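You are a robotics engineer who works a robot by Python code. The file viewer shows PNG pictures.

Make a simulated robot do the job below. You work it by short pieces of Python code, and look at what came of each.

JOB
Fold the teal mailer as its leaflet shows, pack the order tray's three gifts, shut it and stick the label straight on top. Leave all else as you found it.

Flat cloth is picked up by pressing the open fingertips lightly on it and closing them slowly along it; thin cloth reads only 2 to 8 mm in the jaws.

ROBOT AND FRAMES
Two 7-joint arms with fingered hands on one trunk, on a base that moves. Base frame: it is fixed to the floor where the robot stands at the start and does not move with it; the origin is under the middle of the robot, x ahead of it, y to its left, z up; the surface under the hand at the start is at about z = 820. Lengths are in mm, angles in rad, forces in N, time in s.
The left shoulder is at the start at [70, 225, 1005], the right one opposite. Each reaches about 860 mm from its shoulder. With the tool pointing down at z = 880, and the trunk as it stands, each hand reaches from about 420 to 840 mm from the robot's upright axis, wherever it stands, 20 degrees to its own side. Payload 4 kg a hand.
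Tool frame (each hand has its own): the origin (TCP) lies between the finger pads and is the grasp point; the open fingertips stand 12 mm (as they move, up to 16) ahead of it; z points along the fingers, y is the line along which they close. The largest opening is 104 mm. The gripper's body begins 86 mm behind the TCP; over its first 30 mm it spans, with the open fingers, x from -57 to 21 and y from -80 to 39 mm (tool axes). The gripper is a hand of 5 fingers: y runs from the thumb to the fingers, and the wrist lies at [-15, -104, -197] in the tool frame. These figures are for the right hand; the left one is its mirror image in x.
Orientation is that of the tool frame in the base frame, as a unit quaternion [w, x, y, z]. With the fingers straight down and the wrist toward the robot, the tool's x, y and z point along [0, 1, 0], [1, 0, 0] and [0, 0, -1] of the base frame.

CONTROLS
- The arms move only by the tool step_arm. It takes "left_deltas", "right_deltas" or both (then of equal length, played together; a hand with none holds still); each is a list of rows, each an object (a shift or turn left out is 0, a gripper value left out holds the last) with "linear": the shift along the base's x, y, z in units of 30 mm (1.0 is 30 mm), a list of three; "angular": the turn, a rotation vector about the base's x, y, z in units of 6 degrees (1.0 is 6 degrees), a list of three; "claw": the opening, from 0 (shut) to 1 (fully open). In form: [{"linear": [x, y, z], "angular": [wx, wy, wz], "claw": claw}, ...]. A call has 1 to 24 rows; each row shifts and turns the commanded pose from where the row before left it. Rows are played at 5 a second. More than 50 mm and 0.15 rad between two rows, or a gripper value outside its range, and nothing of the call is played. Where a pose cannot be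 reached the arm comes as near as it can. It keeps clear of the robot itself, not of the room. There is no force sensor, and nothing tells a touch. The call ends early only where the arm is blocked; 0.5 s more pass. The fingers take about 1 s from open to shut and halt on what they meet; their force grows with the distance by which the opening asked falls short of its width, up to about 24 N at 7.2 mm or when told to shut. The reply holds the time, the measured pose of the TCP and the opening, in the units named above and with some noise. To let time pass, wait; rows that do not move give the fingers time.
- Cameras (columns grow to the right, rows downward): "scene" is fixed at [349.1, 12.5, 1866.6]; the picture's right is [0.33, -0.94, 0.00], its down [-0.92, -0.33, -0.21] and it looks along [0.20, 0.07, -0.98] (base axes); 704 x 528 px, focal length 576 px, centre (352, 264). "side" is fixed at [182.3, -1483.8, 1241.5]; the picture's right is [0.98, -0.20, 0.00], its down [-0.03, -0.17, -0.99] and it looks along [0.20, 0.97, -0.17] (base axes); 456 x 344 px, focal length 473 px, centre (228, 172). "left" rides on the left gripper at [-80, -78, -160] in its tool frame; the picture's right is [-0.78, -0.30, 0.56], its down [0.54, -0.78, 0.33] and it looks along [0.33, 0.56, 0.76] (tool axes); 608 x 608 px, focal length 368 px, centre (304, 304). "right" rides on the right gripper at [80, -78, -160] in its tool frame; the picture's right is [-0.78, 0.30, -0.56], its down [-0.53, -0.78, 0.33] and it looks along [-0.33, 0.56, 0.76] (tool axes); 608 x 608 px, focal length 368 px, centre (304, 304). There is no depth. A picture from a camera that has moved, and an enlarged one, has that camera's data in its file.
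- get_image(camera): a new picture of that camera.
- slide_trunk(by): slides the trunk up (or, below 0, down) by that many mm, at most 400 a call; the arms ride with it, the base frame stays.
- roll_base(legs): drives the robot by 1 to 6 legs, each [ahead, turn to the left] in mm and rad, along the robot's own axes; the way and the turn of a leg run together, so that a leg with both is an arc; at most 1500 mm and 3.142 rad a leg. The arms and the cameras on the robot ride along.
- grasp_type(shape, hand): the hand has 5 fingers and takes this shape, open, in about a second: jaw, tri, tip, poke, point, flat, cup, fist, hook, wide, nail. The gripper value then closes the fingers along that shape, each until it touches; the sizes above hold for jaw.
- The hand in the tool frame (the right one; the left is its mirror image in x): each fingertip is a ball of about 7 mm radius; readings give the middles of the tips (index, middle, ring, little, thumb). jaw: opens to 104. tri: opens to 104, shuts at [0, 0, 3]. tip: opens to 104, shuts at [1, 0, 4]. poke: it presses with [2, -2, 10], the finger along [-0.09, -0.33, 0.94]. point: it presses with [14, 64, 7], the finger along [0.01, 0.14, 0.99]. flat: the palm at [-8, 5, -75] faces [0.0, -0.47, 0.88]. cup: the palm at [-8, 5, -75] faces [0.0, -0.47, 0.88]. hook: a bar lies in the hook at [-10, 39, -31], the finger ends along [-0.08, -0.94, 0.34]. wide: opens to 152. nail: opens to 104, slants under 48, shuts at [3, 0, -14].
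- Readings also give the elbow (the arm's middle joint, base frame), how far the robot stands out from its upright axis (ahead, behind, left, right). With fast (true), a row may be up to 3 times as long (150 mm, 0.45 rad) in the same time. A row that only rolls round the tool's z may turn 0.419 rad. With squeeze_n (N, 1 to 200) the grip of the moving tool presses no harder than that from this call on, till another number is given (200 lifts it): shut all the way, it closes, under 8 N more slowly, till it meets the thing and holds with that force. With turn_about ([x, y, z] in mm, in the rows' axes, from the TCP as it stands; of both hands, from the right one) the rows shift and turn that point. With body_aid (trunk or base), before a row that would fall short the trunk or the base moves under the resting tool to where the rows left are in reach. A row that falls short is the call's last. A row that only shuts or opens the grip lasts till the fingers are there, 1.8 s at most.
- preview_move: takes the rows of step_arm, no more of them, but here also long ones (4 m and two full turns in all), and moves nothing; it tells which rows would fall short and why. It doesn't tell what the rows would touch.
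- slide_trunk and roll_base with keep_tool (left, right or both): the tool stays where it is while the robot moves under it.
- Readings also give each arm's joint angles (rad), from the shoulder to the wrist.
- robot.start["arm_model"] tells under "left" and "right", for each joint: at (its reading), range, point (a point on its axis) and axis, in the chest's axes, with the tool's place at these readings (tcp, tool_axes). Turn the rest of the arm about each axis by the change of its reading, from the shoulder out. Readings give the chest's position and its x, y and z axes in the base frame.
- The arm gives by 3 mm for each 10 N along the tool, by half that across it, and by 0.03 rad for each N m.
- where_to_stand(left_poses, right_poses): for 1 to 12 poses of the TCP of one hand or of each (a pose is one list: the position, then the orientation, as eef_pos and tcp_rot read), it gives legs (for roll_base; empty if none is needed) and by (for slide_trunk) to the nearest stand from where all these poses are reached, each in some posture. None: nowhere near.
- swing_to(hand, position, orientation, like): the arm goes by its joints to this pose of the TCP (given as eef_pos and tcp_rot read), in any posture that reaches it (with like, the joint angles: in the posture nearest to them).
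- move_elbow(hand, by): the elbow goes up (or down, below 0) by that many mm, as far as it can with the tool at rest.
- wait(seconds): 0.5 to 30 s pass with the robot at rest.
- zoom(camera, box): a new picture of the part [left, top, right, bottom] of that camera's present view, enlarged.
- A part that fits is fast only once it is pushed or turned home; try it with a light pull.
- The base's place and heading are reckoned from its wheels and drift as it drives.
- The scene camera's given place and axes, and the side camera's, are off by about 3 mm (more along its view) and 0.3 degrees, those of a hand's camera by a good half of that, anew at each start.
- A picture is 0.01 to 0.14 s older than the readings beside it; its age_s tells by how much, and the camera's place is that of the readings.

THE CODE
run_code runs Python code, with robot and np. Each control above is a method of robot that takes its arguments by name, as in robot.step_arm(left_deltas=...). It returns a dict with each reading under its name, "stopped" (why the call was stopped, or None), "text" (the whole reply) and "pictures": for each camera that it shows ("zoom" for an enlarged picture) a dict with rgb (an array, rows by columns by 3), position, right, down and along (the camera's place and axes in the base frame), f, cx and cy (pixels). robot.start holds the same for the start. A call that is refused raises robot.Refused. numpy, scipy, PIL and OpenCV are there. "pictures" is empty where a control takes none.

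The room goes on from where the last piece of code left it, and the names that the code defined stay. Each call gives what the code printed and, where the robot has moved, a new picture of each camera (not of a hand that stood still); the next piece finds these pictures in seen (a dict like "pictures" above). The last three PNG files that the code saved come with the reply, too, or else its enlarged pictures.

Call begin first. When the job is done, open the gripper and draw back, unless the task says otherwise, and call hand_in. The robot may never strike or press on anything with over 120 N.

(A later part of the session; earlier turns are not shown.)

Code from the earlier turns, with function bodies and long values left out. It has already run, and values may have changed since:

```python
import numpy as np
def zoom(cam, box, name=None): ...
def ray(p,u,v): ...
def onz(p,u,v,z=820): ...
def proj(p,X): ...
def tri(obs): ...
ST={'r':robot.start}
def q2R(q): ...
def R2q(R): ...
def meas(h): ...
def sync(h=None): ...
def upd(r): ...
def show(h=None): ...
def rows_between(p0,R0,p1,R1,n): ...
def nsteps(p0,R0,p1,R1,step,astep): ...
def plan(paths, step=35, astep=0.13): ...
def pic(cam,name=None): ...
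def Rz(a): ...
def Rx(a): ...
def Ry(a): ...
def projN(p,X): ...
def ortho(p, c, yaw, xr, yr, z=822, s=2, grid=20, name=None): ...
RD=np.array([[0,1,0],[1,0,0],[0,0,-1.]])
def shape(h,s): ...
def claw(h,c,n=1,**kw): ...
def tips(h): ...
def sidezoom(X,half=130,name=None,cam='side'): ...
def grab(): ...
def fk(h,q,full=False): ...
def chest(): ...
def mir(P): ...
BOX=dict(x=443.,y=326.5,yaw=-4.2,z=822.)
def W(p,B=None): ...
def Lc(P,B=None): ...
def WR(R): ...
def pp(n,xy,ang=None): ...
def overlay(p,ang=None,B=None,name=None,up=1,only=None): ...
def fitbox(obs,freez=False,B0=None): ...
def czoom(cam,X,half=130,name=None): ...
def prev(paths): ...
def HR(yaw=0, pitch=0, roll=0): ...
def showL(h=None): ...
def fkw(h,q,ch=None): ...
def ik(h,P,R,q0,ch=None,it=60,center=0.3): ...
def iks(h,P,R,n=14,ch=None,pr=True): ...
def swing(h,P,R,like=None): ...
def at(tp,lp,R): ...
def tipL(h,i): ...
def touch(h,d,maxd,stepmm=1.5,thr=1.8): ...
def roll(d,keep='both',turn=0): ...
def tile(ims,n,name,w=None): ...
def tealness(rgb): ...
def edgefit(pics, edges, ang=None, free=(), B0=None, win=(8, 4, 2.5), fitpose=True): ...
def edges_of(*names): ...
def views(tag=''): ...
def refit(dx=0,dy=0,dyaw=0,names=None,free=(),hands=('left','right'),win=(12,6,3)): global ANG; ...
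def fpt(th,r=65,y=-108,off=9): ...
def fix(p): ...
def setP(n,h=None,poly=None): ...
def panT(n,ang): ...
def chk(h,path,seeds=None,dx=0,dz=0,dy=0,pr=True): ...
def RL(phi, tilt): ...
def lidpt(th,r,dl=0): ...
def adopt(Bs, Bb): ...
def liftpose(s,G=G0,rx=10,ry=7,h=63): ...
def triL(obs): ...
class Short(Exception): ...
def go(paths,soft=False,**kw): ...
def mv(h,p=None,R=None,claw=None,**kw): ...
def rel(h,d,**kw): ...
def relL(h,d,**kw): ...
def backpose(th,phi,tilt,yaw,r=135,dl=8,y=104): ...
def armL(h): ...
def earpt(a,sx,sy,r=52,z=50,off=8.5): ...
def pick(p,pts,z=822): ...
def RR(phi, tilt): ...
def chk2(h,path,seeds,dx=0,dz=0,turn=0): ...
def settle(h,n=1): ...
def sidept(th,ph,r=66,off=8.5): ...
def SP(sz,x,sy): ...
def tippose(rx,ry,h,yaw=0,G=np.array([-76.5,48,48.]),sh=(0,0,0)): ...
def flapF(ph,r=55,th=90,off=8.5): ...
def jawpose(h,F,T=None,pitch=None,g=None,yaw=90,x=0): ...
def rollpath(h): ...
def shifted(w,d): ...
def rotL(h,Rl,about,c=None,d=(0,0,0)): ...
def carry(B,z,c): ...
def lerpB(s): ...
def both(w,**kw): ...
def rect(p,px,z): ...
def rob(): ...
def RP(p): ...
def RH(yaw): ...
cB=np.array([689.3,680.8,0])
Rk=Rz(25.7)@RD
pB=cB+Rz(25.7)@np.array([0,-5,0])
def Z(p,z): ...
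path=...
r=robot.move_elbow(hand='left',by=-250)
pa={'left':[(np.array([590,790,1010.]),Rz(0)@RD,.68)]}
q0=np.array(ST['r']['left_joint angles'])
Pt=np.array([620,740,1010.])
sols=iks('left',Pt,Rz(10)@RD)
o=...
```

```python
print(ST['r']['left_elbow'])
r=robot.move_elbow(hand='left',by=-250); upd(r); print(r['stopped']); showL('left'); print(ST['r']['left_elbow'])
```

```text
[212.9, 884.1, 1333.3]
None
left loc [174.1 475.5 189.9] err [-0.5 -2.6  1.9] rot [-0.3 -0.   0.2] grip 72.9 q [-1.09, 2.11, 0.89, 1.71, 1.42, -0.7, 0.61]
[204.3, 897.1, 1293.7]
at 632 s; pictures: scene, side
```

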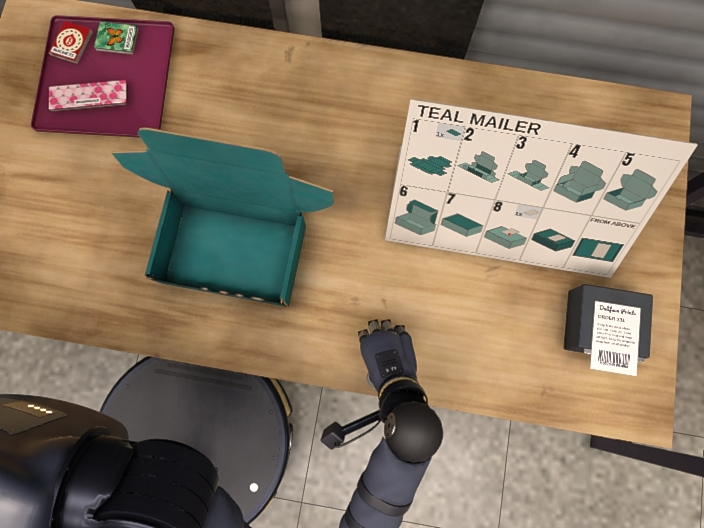

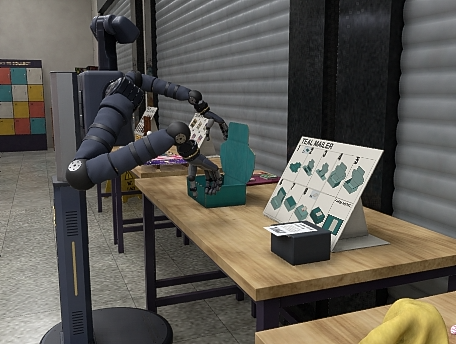

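```python
r=robot.move_elbow(hand='left',by=40); upd(r)
P0=RP([440,330,1020])
pa={'left':[(P0,RH(0),.68)]}
go(pa,step=25); showL('left'); print(ST['r']['left_elbow'])
q0=np.array(ST['r']['left_joint angles'])
Pt=RP([470,300,1000])
sols=iks('left',Pt,RH(0))
for q1,e,m,el in sols:
    if q1[1]<1.5 and q1[4]>0:
        print(np.round(q1,2))
        for s in np.linspace(0,1,7):
            o=fkw('left',q0+(q1-q0)*s); print('   ',np.round(o[0]), np.round(o[1][:,2],2))
```

```text
left loc [ 17.8 480.5 198.5] err [0.2 0.3 0.5] rot [-0.2  0.1  0.1] grip 72.9 q [-0.54, 1.7, 0.46, 2.31, 1.07, -1.02, 0.99]
[64.5, 928.7, 1256.8]
  q [0.81, 1.29, -0.82, 2.24, 0.92, -1.29, 0.91] margin 0.27 elbow loc [-272.8  684.1  338.2]
  q [1.19, 1.34, -1.25, 2.24, -2.19, 1.19, -2.15] margin 0.27 elbow loc [-271.1  688.8  373.2]
  q [-0.63, 2.06, 0.35, 2.24, 0.96, -0.77, 1.34] margin 0.27 elbow loc [-248.5  659.2  522.4]
  q [0.5, 1.14, -0.43, 2.24, 0.87, -1.44, 0.79] margin 0.27 elbow loc [-272.5  667.2  282.2]
  q [-0.59, 2.11, 0.29, 2.25, -2.19, 0.72, -1.75] margin 0.27 elbow loc [-244.8  651.4  536.5]
[ 0.8  1.3 -0.8  2.2  0.9 -1.3  0.9]
    [ 434.  765. 1019.] [-0. -0. -1.]
    [ 429.  786. 1016.] [ 0. -0. -1.]
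    [ 427.  794. 1010.] [ 0. -0. -1.]
    [ 431.  791. 1004.] [ 0. -0. -1.]
    [441. 780. 999.] [ 0. -0. -1.]
    [454. 762. 997.] [ 0. -0. -1.]
    [ 470.  742. 1000.] [-0. -0. -1.]
[ 0.5  1.1 -0.4  2.2  0.9 -1.4  0.8]
    [ 434.  765. 1019.] [-0. -0. -1.]
    [ 428.  789. 1017.] [ 0.  0. -1.]
    [ 426.  800. 1011.] [ 0.  0. -1.]
    [ 429.  799. 1004.] [ 0. -0. -1.]
    [438. 788. 998.] [ 0. -0. -1.]
    [452. 768. 996.] [-0. -0. -1.]
    [ 470.  742. 1000.] [-0. -0. -1.]
at 635 s; pictures: scene, left, side
```

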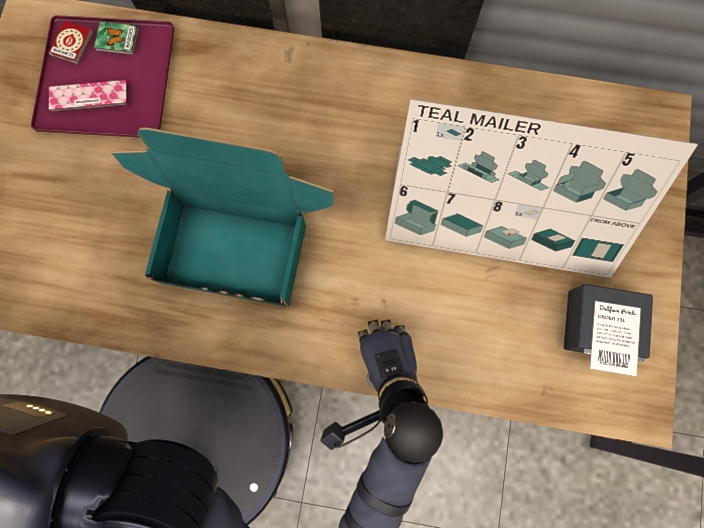

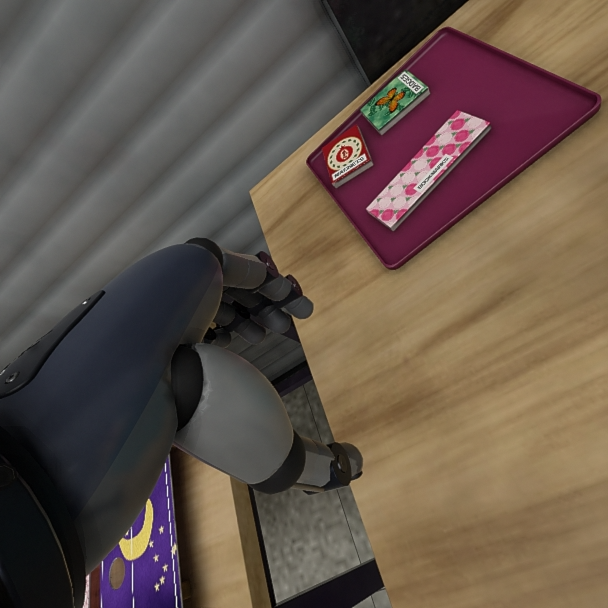

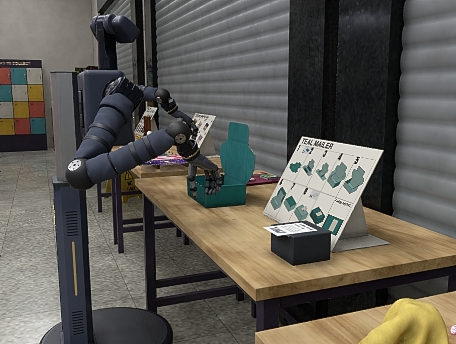

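```python
swing('left',Pt,RH(0),like=np.array([0.5,1.14,-0.43,2.24,0.87,-1.44,0.79]))
pa={'left':[(Z(pB,940),Rk,.68),(Z(pB,840),Rk,.68),(Z(pB,950),Rk,.68),(W([10,330,130]),HR(-10),.68),(W([10,-5,130]),HR(0),.68),(W([10,-5,18]),HR(0),.68)]}
_=prev(pa)
go({'left':[(Z(pB,940),Rk,.68),(Z(pB,885),Rk,.68)]},step=22); show('left'); showL('left')
print(np.round(tips('left'),1))
L3=pic('left','l3.png')
ortho(L3,Z(cB,834),25.7,(-80,80),(-120,120),z=834,s=3,grid=20,name='a.png')
```

```text
left loc [ 48.  451.  178.2] err [-0.   0.3  0.2] rot [-0.1  0.2  0.1] grip 73.0 q [0.83, 1.29, -0.84, 2.25, 0.93, -1.29, 0.92]
every row is in reach
left fingertips at the last pose, as now bent (base frame): [[549.0, 287.0, 836.0], [547.0, 304.0, 836.0], [544.0, 321.0, 840.0], [544.0, 336.0, 853.0], [464.0, 279.0, 837.0]]
left pos [692.7 676.4 882.1] err [ 1.2  0.1 -2.9] roterr(deg) [-0.   0.2 -0.2] grip 73.0 jaw t 641.4
left loc [257.4 349.4  60.1] err [ 1.2 -0.1 -2.9] rot [-0.   0.2 -0.2] grip 73.0 q [1.0, 0.49, -1.06, 1.33, 0.49, -1.27, 1.02]
[[ -6.3  41.6   4.2]
 [ 10.9  42.4   4.1]
 [ 27.4  43.3   0.4]
 [ 43.2  44.9 -13.5]
 [  0.7 -42.7   2.8]]
at 641 s; pictures: scene, left, side, l3.png, a.png
```

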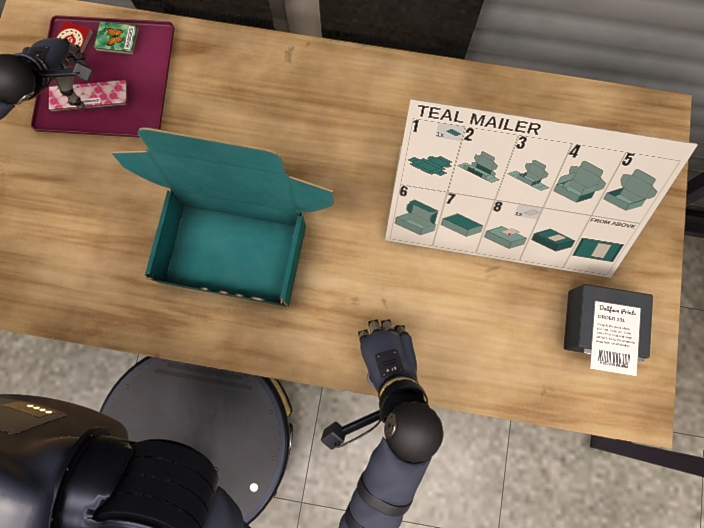

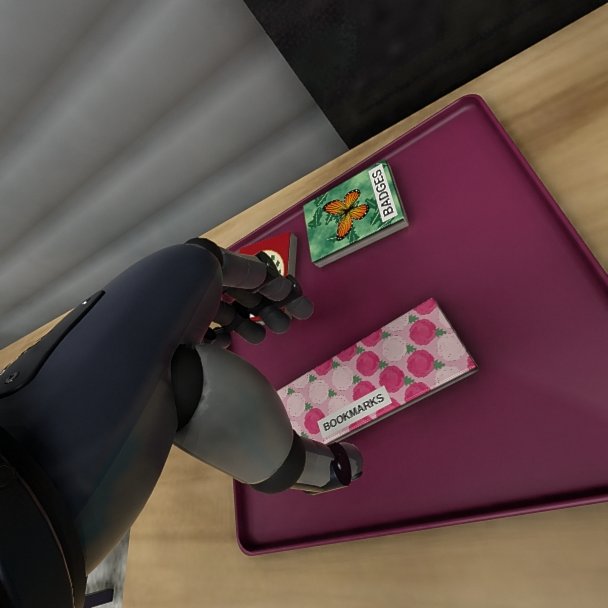

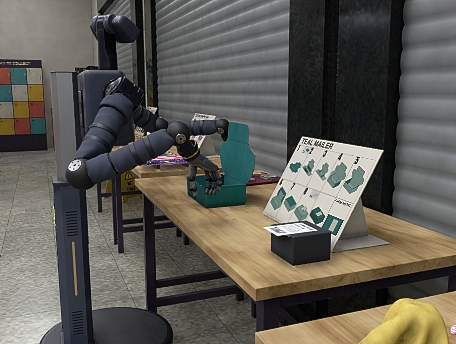

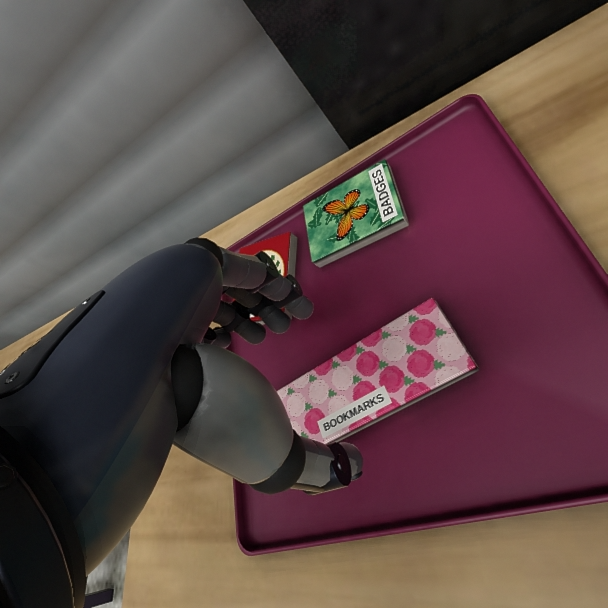

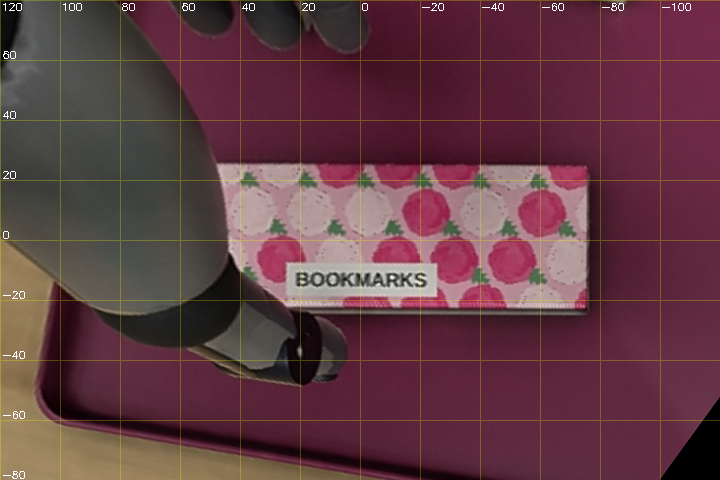

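```python
pB=pB+Rz(25.7)@np.array([1.5,0,0])
go({'left':[(Z(pB,846),Rk,.68)]},step=10)
for z in (842,839,837,835,833,831):
    go({'left':[(Z(pB,z),Rk,.68)]},step=3)
    m=meas('left')[0]; print(z,np.round(m-Z(pB,z),1), ST['r']['left_grip_width'])
    if m[2]-z>2.0: break
```

```text
842 [-1.6 -0.2 -0.8] 73.0
839 [-0.8  0.2 -2. ] 73.0
837 [ 1.7  0.7 -1. ] 73.0
835 [0.9 0.5 1.3] 72.9
833 [0.8 0.7 3.1] 69.3
at 646 s; pictures: scene, left, side
```

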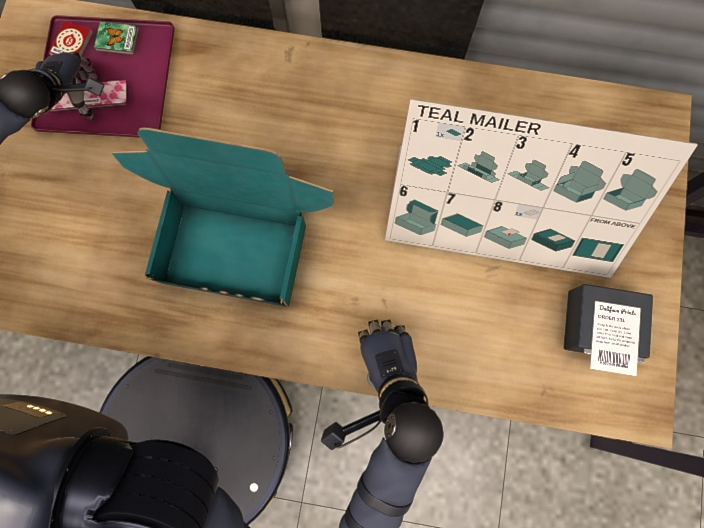

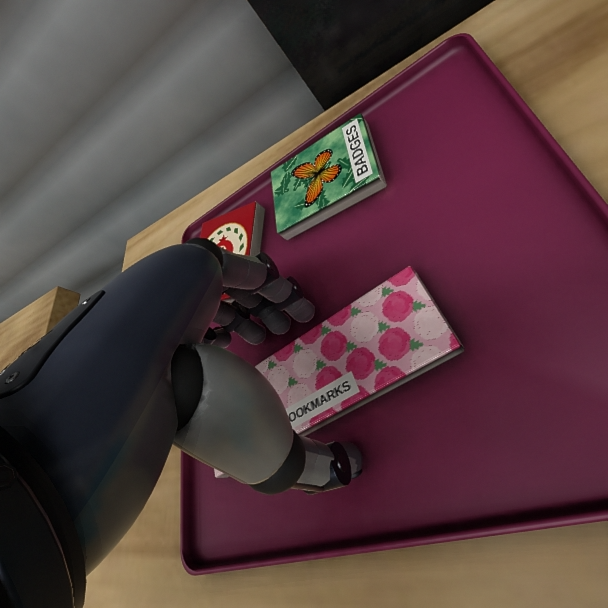

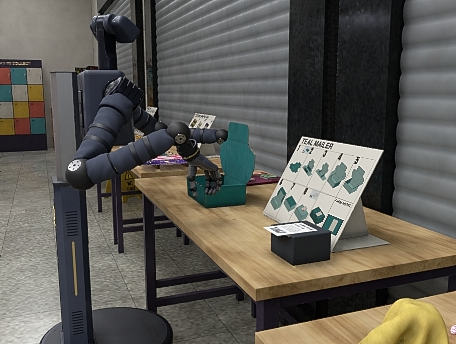

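```python
Rk2=Rz(25.7)@Ry(-1.3)@RD
print(np.round(Rk2@np.array([0,-30,3]),2),np.round(Rk2@np.array([0,30,4.2]),2))
go({'left':[(Z(pB,836.3),Rk2,.68)]},step=3)
claw('left',0,squeeze_n=8); show('left'); print(np.round(tips('left'),1))
go({'left':[(Z(pB,870),Rk2,0)]},step=8); show('left')
czoom('scene',Z(cB,850),150,'a.png')
```

```text
[-27.  -13.   -3.7] [27.1 13.1 -3.5]
left pos [693.9 676.7 836.2] err [ 1.1 -0.2 -0.1] roterr(deg) [-0.2  0.3 -0.1] grip 42.2 jaw t 648.4
[[ -5.9  26.8   4.4]
 [ 10.7  27.    3.5]
 [ 27.7  25.7   0.6]
 [ 42.   23.5 -11.7]
 [ -0.8 -31.6   3.7]]
left pos [694.4 676.5 869.7] err [ 1.6 -0.4 -0.3] roterr(deg) [-0.3  0.1 -0.1] grip 41.8 jaw t 649.9
at 650 s; pictures: scene, left, side, a.png
```

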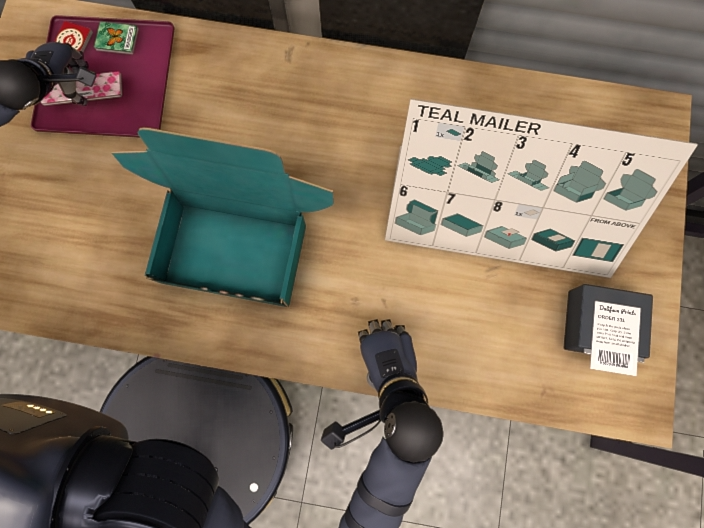

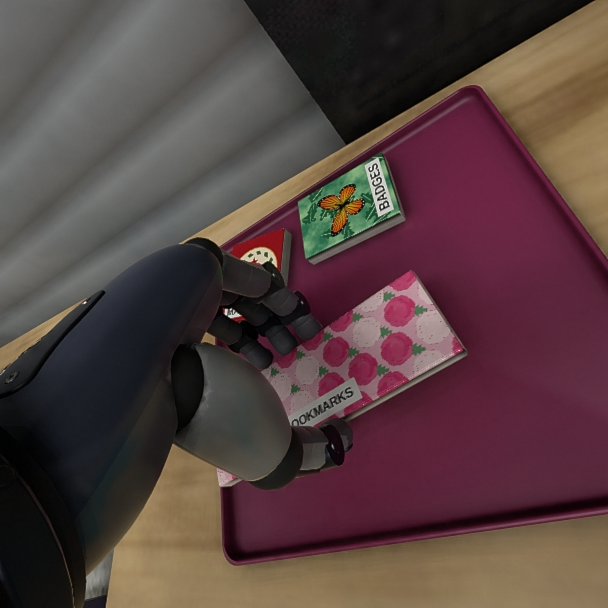

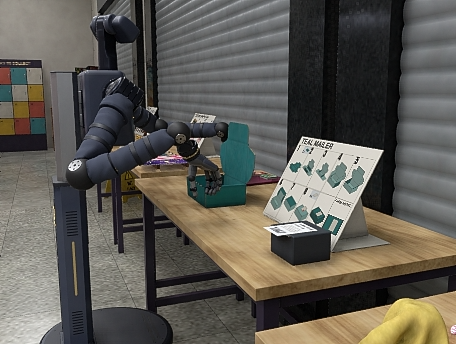

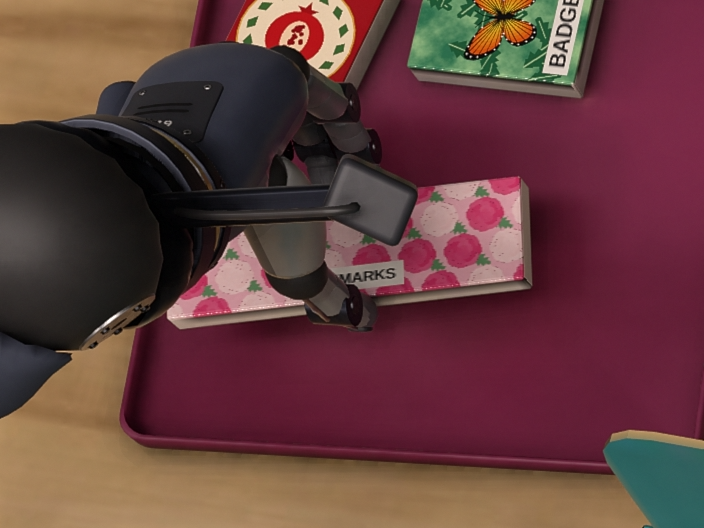

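```python
Rl=lambda yaw=0: Rz(BOX['yaw']+yaw)@Ry(-1.3)@RD
go({'left':[(Z(pB,940),Rk2,0),(W([40,340,125]),Rl(0),0),(W([0,290,125]),Rl(0),0),(W([0,-5,125]),Rl(0),0)]},step=18); showL('left')
go({'left':[(W([0,-5,100]),Rl(0),0)]},step=10); showL('left')
out=refit(0,0,0,names=['front','back','base','oL','oR','iR'],hands=('left','right'))
czoom('side',W([0,0,100]),200,'a.png')
```

```text
left loc [ -1.6  -2.7 122.4] err [-1.6  2.3 -2.6] rot [0.1 0.1 0.1] grip 41.3 q [1.18, -0.13, -1.52, 1.74, 0.53, -1.84, 1.67]
left loc [ 0.  -4.5 99.3] err [ 0.   0.5 -0.7] rot [0.  0.2 0.1] grip 41.6 q [1.14, -0.12, -1.56, 1.71, 0.49, -1.8, 1.67]
n 119 rms 1.02 {'x': 496.37, 'y': 289.56, 'yaw': 8.81, 'z': 822.0} {}
n 215 rms 1.00 {'x': 492.56, 'y': 290.32, 'yaw': 8.74, 'z': 822.0} {}
at 659 s; pictures: scene, left, side, a.png
```

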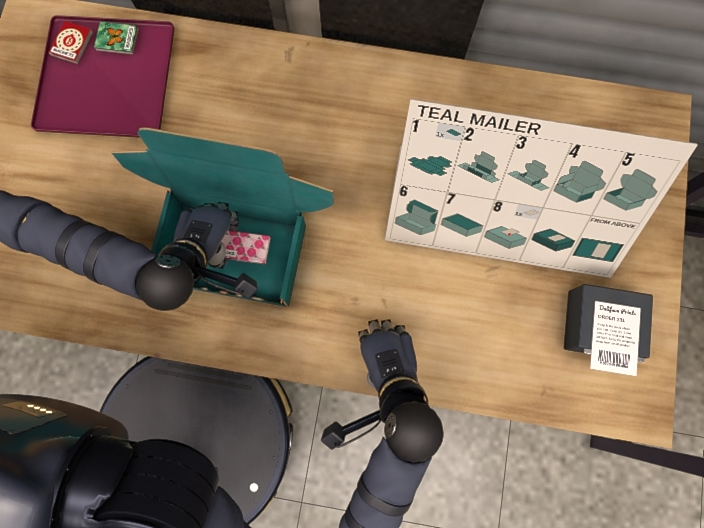

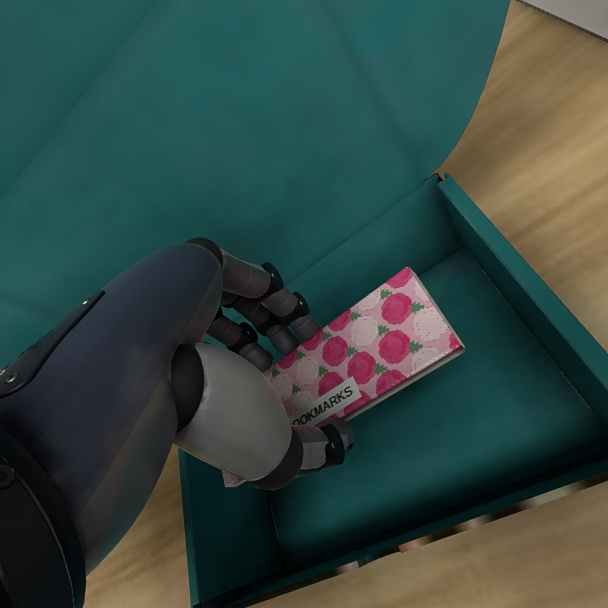

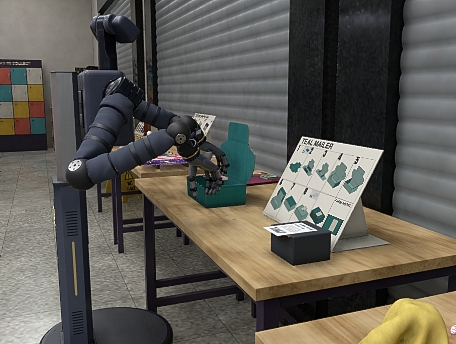

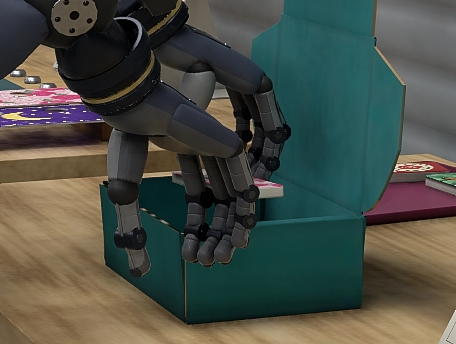

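```python
adopt(out[0],out[1]); print(BOX)
go({'left':[(W([10,-5,80]),Rl(0),0),(W([10,-5,20]),Rl(0),0)]},step=10); showL('left')
for z in (15,12.5,10.5):
    go({'left':[(W([10,-5,z]),Rl(0),0)]},step=3); showL('left')
claw('left',0.55); showL('left')
go({'left':[(W([10,-5,45]),Rl(0),0.55)]},step=8); showL('left')
p=pic('left','l.png')
ortho(p,W([0,0,11]),BOX['yaw'],(-90,90),(-125,125),z=833,s=3,grid=20,name='a.png')
```

```text
{'x': np.float64(492.56178939493276), 'y': np.float64(290.3163939703997), 'yaw': np.float64(8.736387844621504), 'z': 822.0}
left loc [ 9.  -5.7 16.7] err [-1.  -0.7 -3.3] rot [0.2 0.2 0.2] grip 41.3 q [0.98, -0.11, -1.63, 1.58, 0.32, -1.65, 1.64]
left loc [ 9.1 -4.9 14.5] err [-0.9  0.1 -0.5] rot [0.2 0.  0.2] grip 41.3 q [0.98, -0.1, -1.63, 1.57, 0.31, -1.64, 1.64]
left loc [ 9.2 -5.1 14.3] err [-0.8 -0.1  1.8] rot [0.2 0.  0.2] grip 41.9 q [0.98, -0.1, -1.63, 1.57, 0.31, -1.64, 1.64]
left loc [ 9.2 -5.3 14.2] err [-0.8 -0.3  3.7] rot [0.  0.2 0.2] grip 41.9 q [0.98, -0.1, -1.63, 1.57, 0.31, -1.64, 1.64]
left loc [11.8 -5.3 13.3] err [ 1.8 -0.3  2.8] rot [-0.1  0.4  0.3] grip 57.7 q [0.98, -0.1, -1.63, 1.57, 0.32, -1.64, 1.64]
left loc [ 6.9 -4.  42.7] err [-3.1  1.  -2.3] rot [0.  0.2 0.3] grip 58.2 q [1.0, -0.1, -1.59, 1.63, 0.34, -1.71, 1.62]
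at 666 s; pictures: scene, left, side, l.png, a.png
```

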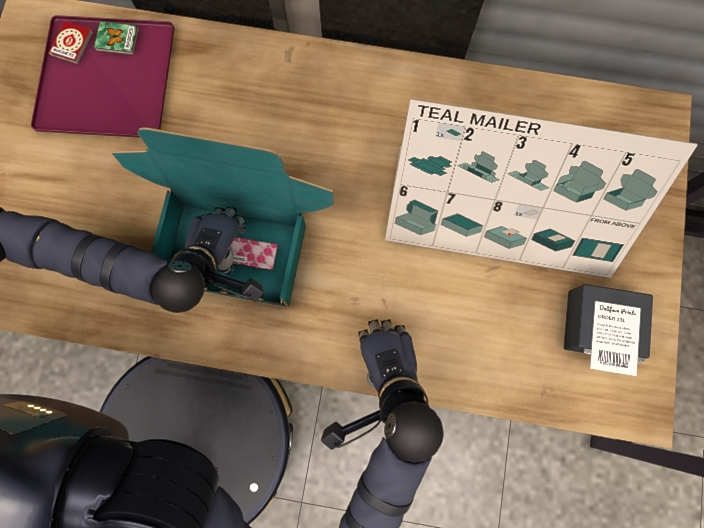

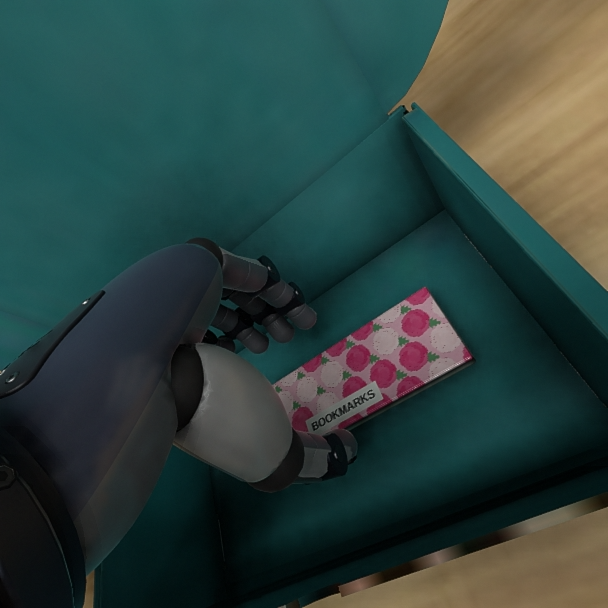

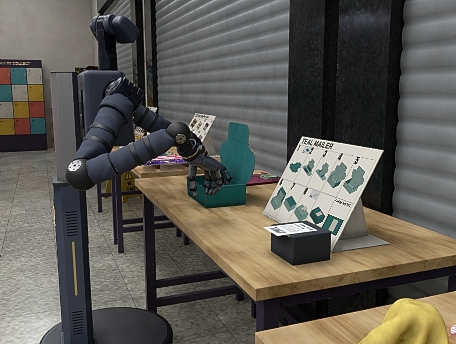

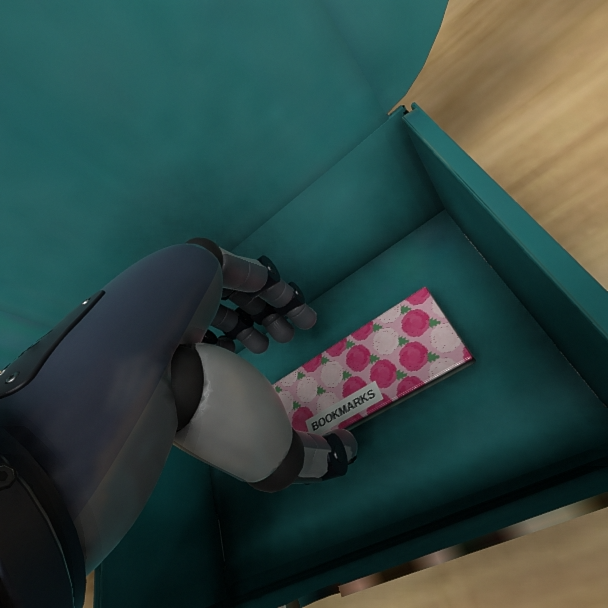

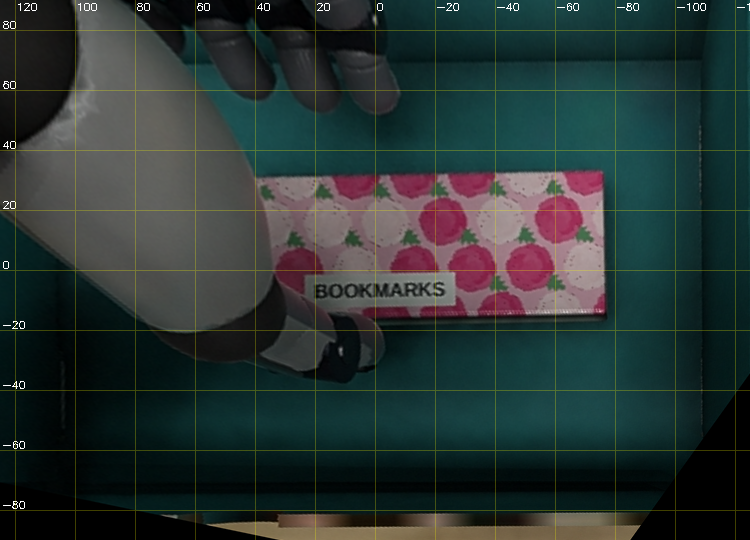

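```python
go({'left':[(W([-10,-2,125]),HR(0),0.55)]},step=15)
shape('left','poke'); print(np.round(tips('left'),1)); showL('left')
```

```text
left poke [[-1.4, 13.0, 6.1], [8.0, -3.2, -41.8], [25.0, -7.1, -51.1], [38.8, -7.7, -54.2], [-35.9, 38.6, -29.7]] 0.0
[[ -1.4  13.    6.1]
 [  8.   -3.2 -41.8]
 [ 25.   -7.1 -51.1]
 [ 38.8  -7.7 -54.2]
 [-35.9  38.6 -29.7]]
left loc [-10.1  -1.6 122.4] err [-0.1  0.4 -2.6] rot [-0.1 -0.3 -0.1] grip 0.0 q [1.22, -0.11, -1.56, 1.78, 0.59, -1.83, 1.72]
at 669 s; pictures: scene, left, side
```

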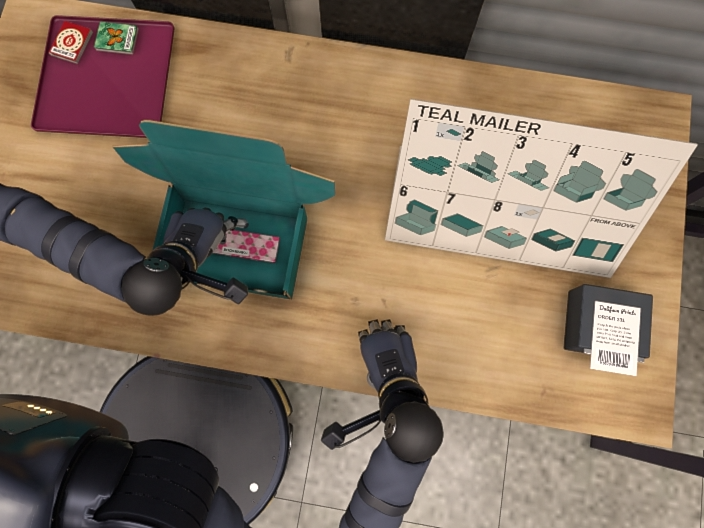

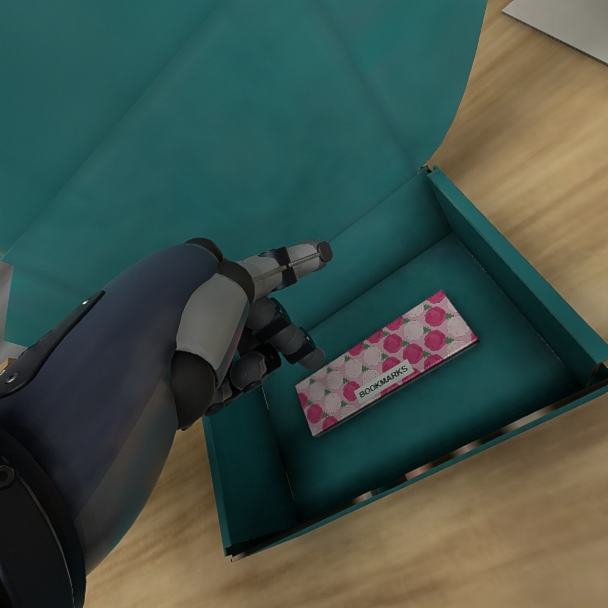

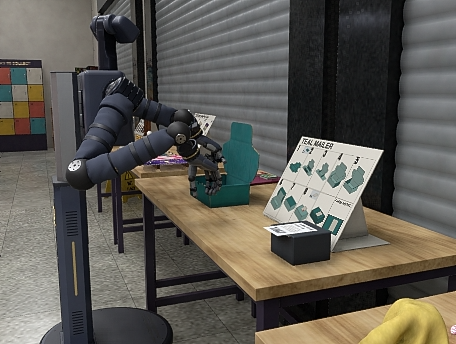

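```python
upd(robot.wait(seconds=0.6)); print(np.round(tips('left'),1))
out=refit(14,0,2,names=['front','back','base','oL','oR','iR'],hands=('left','right'))
adopt(out[0],out[1]); print(BOX)
p=pic('left','l.png')
ortho(p,W([0,0,11]),BOX['yaw'],(-90,90),(-125,125),z=833,s=3,grid=20,name='a.png')
overlay(p,None,None,'b.png',1,['base','front','back','lid','iR','iL','wR'])
```

```text
[[ -3.7  -4.5   0.9]
 [  9.   -4.2 -47. ]
 [ 25.3  -7.3 -54.9]
 [ 36.8  -8.  -61.6]
 [-15.9   9.3 -38.2]]
n 125 rms 1.08 {'x': 510.56, 'y': 293.18, 'yaw': 9.66, 'z': 822.0} {}
n 229 rms 0.96 {'x': 506.27, 'y': 291.66, 'yaw': 9.5, 'z': 822.0} {}
{'x': np.float64(506.27439383455084), 'y': np.float64(291.66175479261335), 'yaw': np.float64(9.498664029702274), 'z': 822.0}
at 670 s; pictures: scene, side, l.png, a.png, b.png
```

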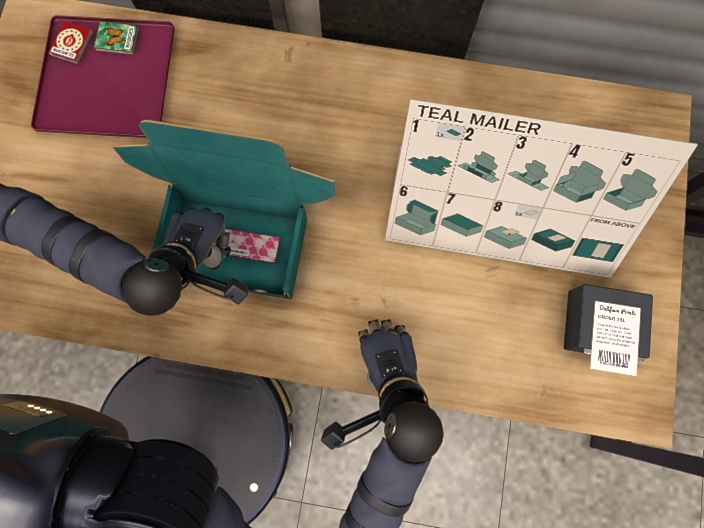

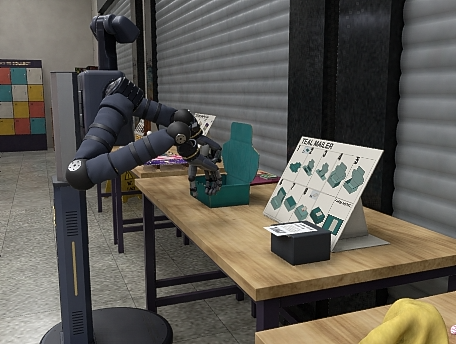

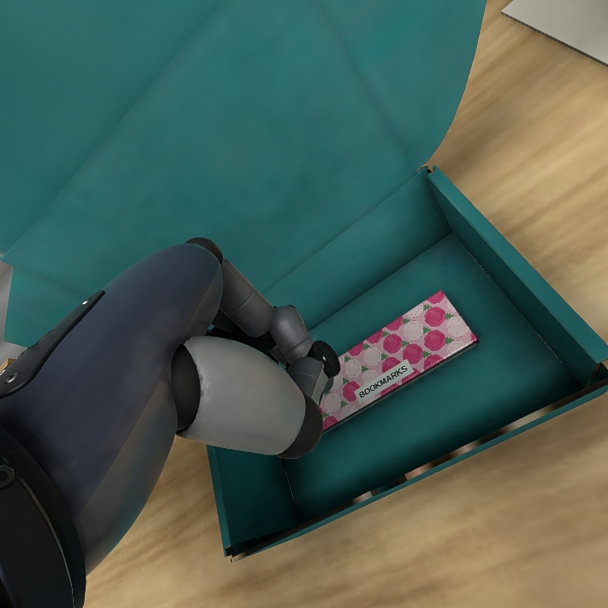

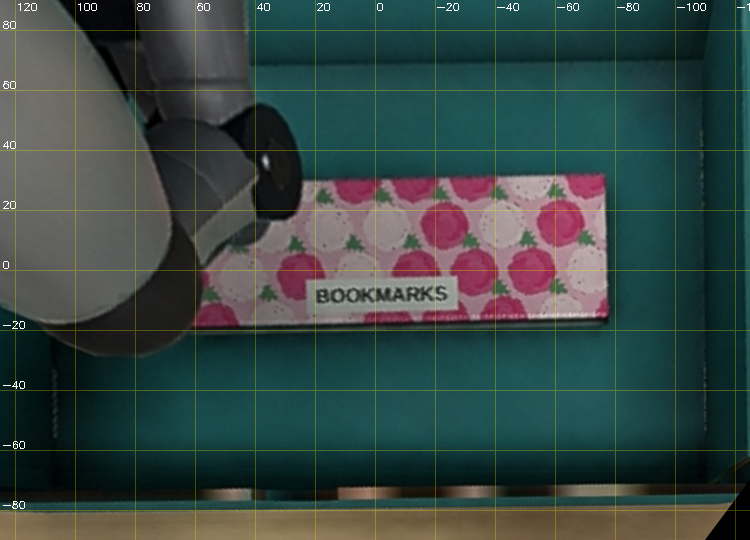

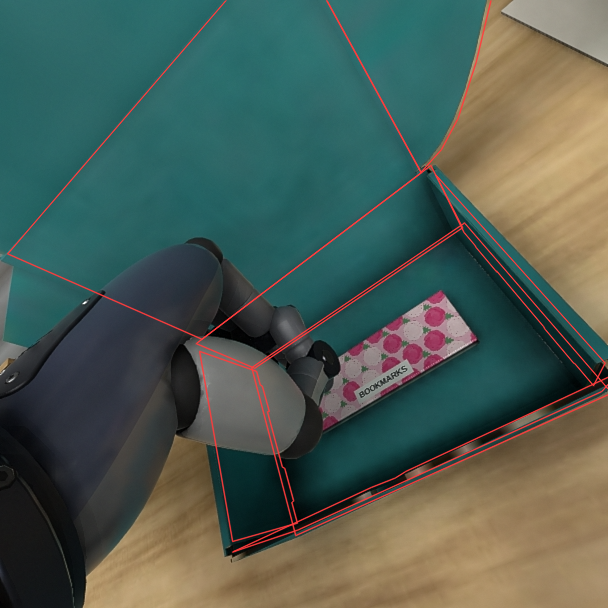

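```python
go({'left':[(W([-24,2.5,90]),HR(0),None),(W([-24,2.5,22]),HR(0),None)]},step=12); showL('left')
go({'left':[(W([-24,2.5,12]),HR(0),None)]},step=4); showL('left')
go({'left':[(W([19,2.5,12]),HR(0),None)]},step=5); showL('left')
go({'left':[(W([5,2.5,16]),HR(0),None),(W([-15,2.5,130]),HR(0),None)]},step=14); showL('left')
p=pic('left','l.png')
ortho(p,W([0,0,11]),BOX['yaw'],(-90,90),(-125,125),z=833,s=3,grid=20,name='a.png')
```

```text
left loc [-26.4   1.9  21.6] err [-2.4 -0.6 -0.4] rot [ 0.  -0.2 -0. ] grip 0.0 q [1.0, -0.09, -1.66, 1.66, 0.36, -1.7, 1.7]
left loc [-25.3   1.5  10.7] err [-1.3 -1.  -1.3] rot [ 0.  -0.2 -0. ] grip 0.0 q [0.92, -0.09, -1.62, 1.63, 0.28, -1.7, 1.65]
left loc [18.2  1.8 10. ] err [-0.8 -0.7 -2. ] rot [ 0.  -0.2 -0. ] grip 0.0 q [0.95, -0.09, -1.57, 1.52, 0.3, -1.6, 1.57]
left loc [-16.    3.7 126.9] err [-1.   1.2 -3.1] rot [ 0.1 -0.2 -0. ] grip 0.0 q [1.25, -0.11, -1.56, 1.77, 0.62, -1.82, 1.73]
at 678 s; pictures: scene, left, side, l.png, a.png
```

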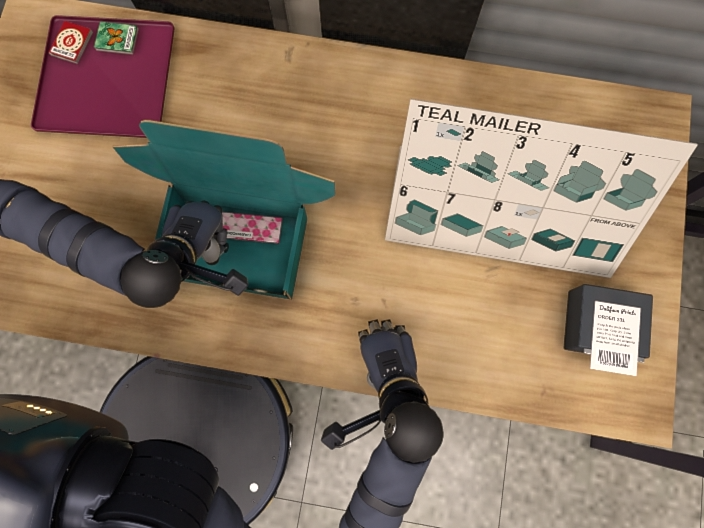

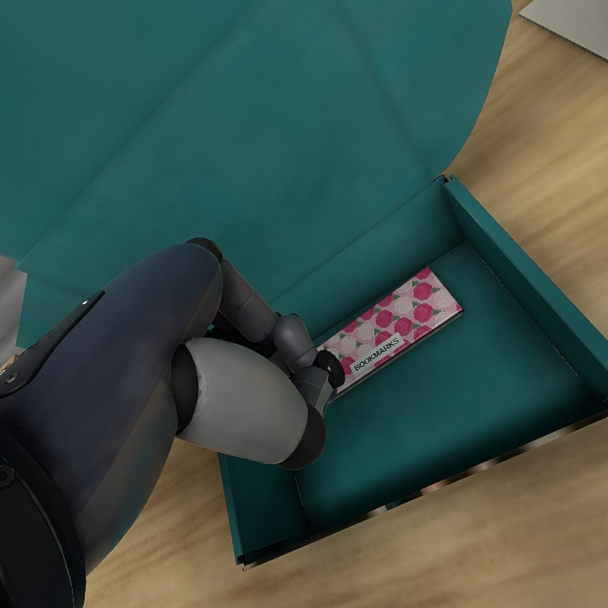

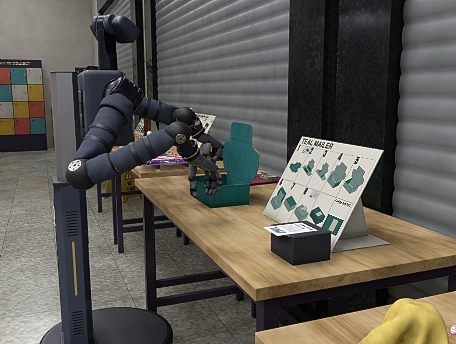

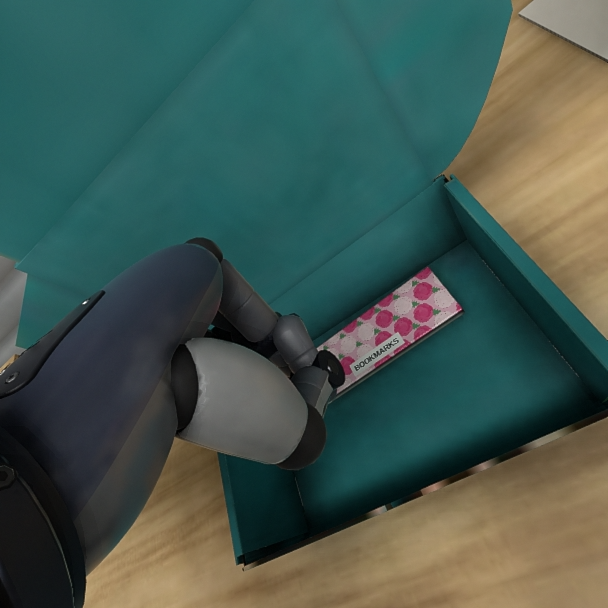

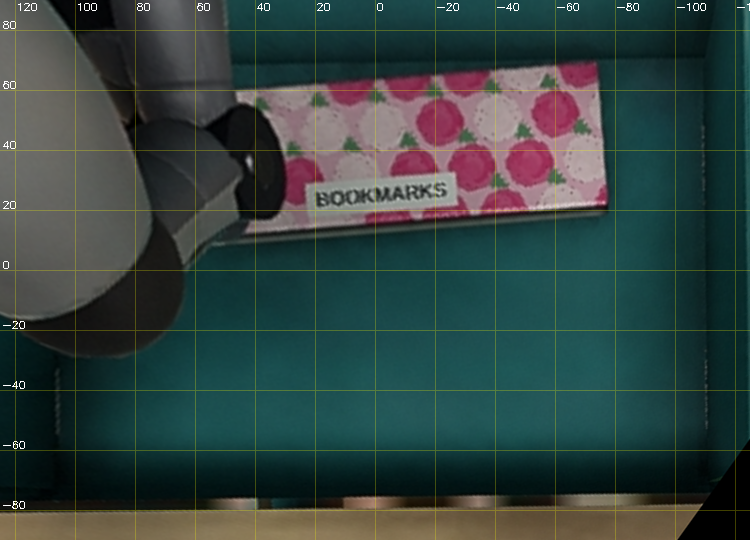

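```python
go({'left':[(W([-8,40,100]),HR(0),None),(W([-2,40,22]),HR(0),None),(W([-2,40,13]),HR(0),None)]},step=12); showL('left')
go({'left':[(W([23,40,13]),HR(0),None)]},step=5); showL('left')
go({'left':[(W([10,40,16]),HR(0),None),(W([-15,40,130]),HR(0),None)]},step=14); showL('left')
p=pic('left','l.png')
ortho(p,W([0,0,11]),BOX['yaw'],(-90,90),(-125,125),z=833,s=3,grid=20,name='a.png')
# plan for the badges
cA=np.array([823.5,681.1,0]); RA=Rz(-76.8)@RD
pA=cA+Rz(13.2)@np.array([-13,0,0])
path=[(Z(pA,900),RA),(Z(pA,836),RA)]
for dx,dz in ((130,0),(160,0),(130,-60),(190,0)):
    res=chk('left',path,dx=dx,dz=dz)
```

```text
left loc [-3.6 39.6 11.9] err [-1.6 -0.4 -1.1] rot [ 0.1 -0.2 -0. ] grip 0.0 q [1.1, 0.02, -1.74, 1.71, 0.44, -1.6, 1.77]
left loc [22.5 39.6 12.1] err [-0.5 -0.4 -0.9] rot [ 0.  -0.2 -0. ] grip 0.0 q [1.13, 0.02, -1.73, 1.64, 0.47, -1.54, 1.73]
left loc [-16.6  38.5 129.4] err [-1.6 -1.5 -0.6] rot [ 0.1 -0.2 -0. ] grip 0.0 q [1.26, -0.0, -1.57, 1.89, 0.64, -1.83, 1.75]
left 130 0 margins [0.52, 0.24] minelbow 283 [1.15, 0.28, -0.7, 0.6, 1.38, -1.48, -1.42] [1.16, 0.16, -0.57, 0.28, 1.25, -1.4, -1.65]
left 130 0 margins [0.54, 0.24] minelbow 285 [1.16, 0.3, -0.78, 0.6, 1.45, -1.46, -1.42] [1.16, 0.16, -0.58, 0.28, 1.26, -1.4, -1.65]
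left 160 0 margins [0.8, 0.71] minelbow 290 [1.29, 0.52, -1.42, 0.9, -1.13, 1.21, 1.83] [1.19, 0.44, -1.38, 0.74, -1.16, 1.17, 1.7]
left 160 0 margins [0.59, 0.64] minelbow 244 [1.08, 0.44, -0.87, 0.9, 1.55, -1.42, -1.27] [1.0, 0.36, -0.8, 0.74, 1.47, -1.37, -1.41]
left 130 -60 margins [0.67, 0.55] minelbow 262 [1.41, 0.43, -1.42, 0.71, -1.1, 1.33, 1.8] [1.31, 0.37, -1.37, 0.59, -1.14, 1.29, 1.69]
left 130 -60 margins [0.49, 0.55] minelbow 226 [1.24, 0.36, -0.85, 0.71, 1.54, -1.52, -1.3] [1.16, 0.29, -0.77, 0.59, 1.45, -1.46, -1.42]
left 190 0 margins [0.86, 0.91] minelbow 289 [1.28, 0.63, -1.44, 1.11, -1.16, 1.14, 1.92] [1.16, 0.57, -1.4, 0.99, -1.18, 1.1, 1.81]
left 190 0 margins [0.63, 0.68] minelbow 232 [1.02, 0.54, -0.91, 1.11, 1.59, -1.38, -1.16] [0.93, 0.47, -0.85, 0.99, 1.52, -1.33, -1.29]
at 685 s; pictures: scene, left, side, l.png, a.png
```

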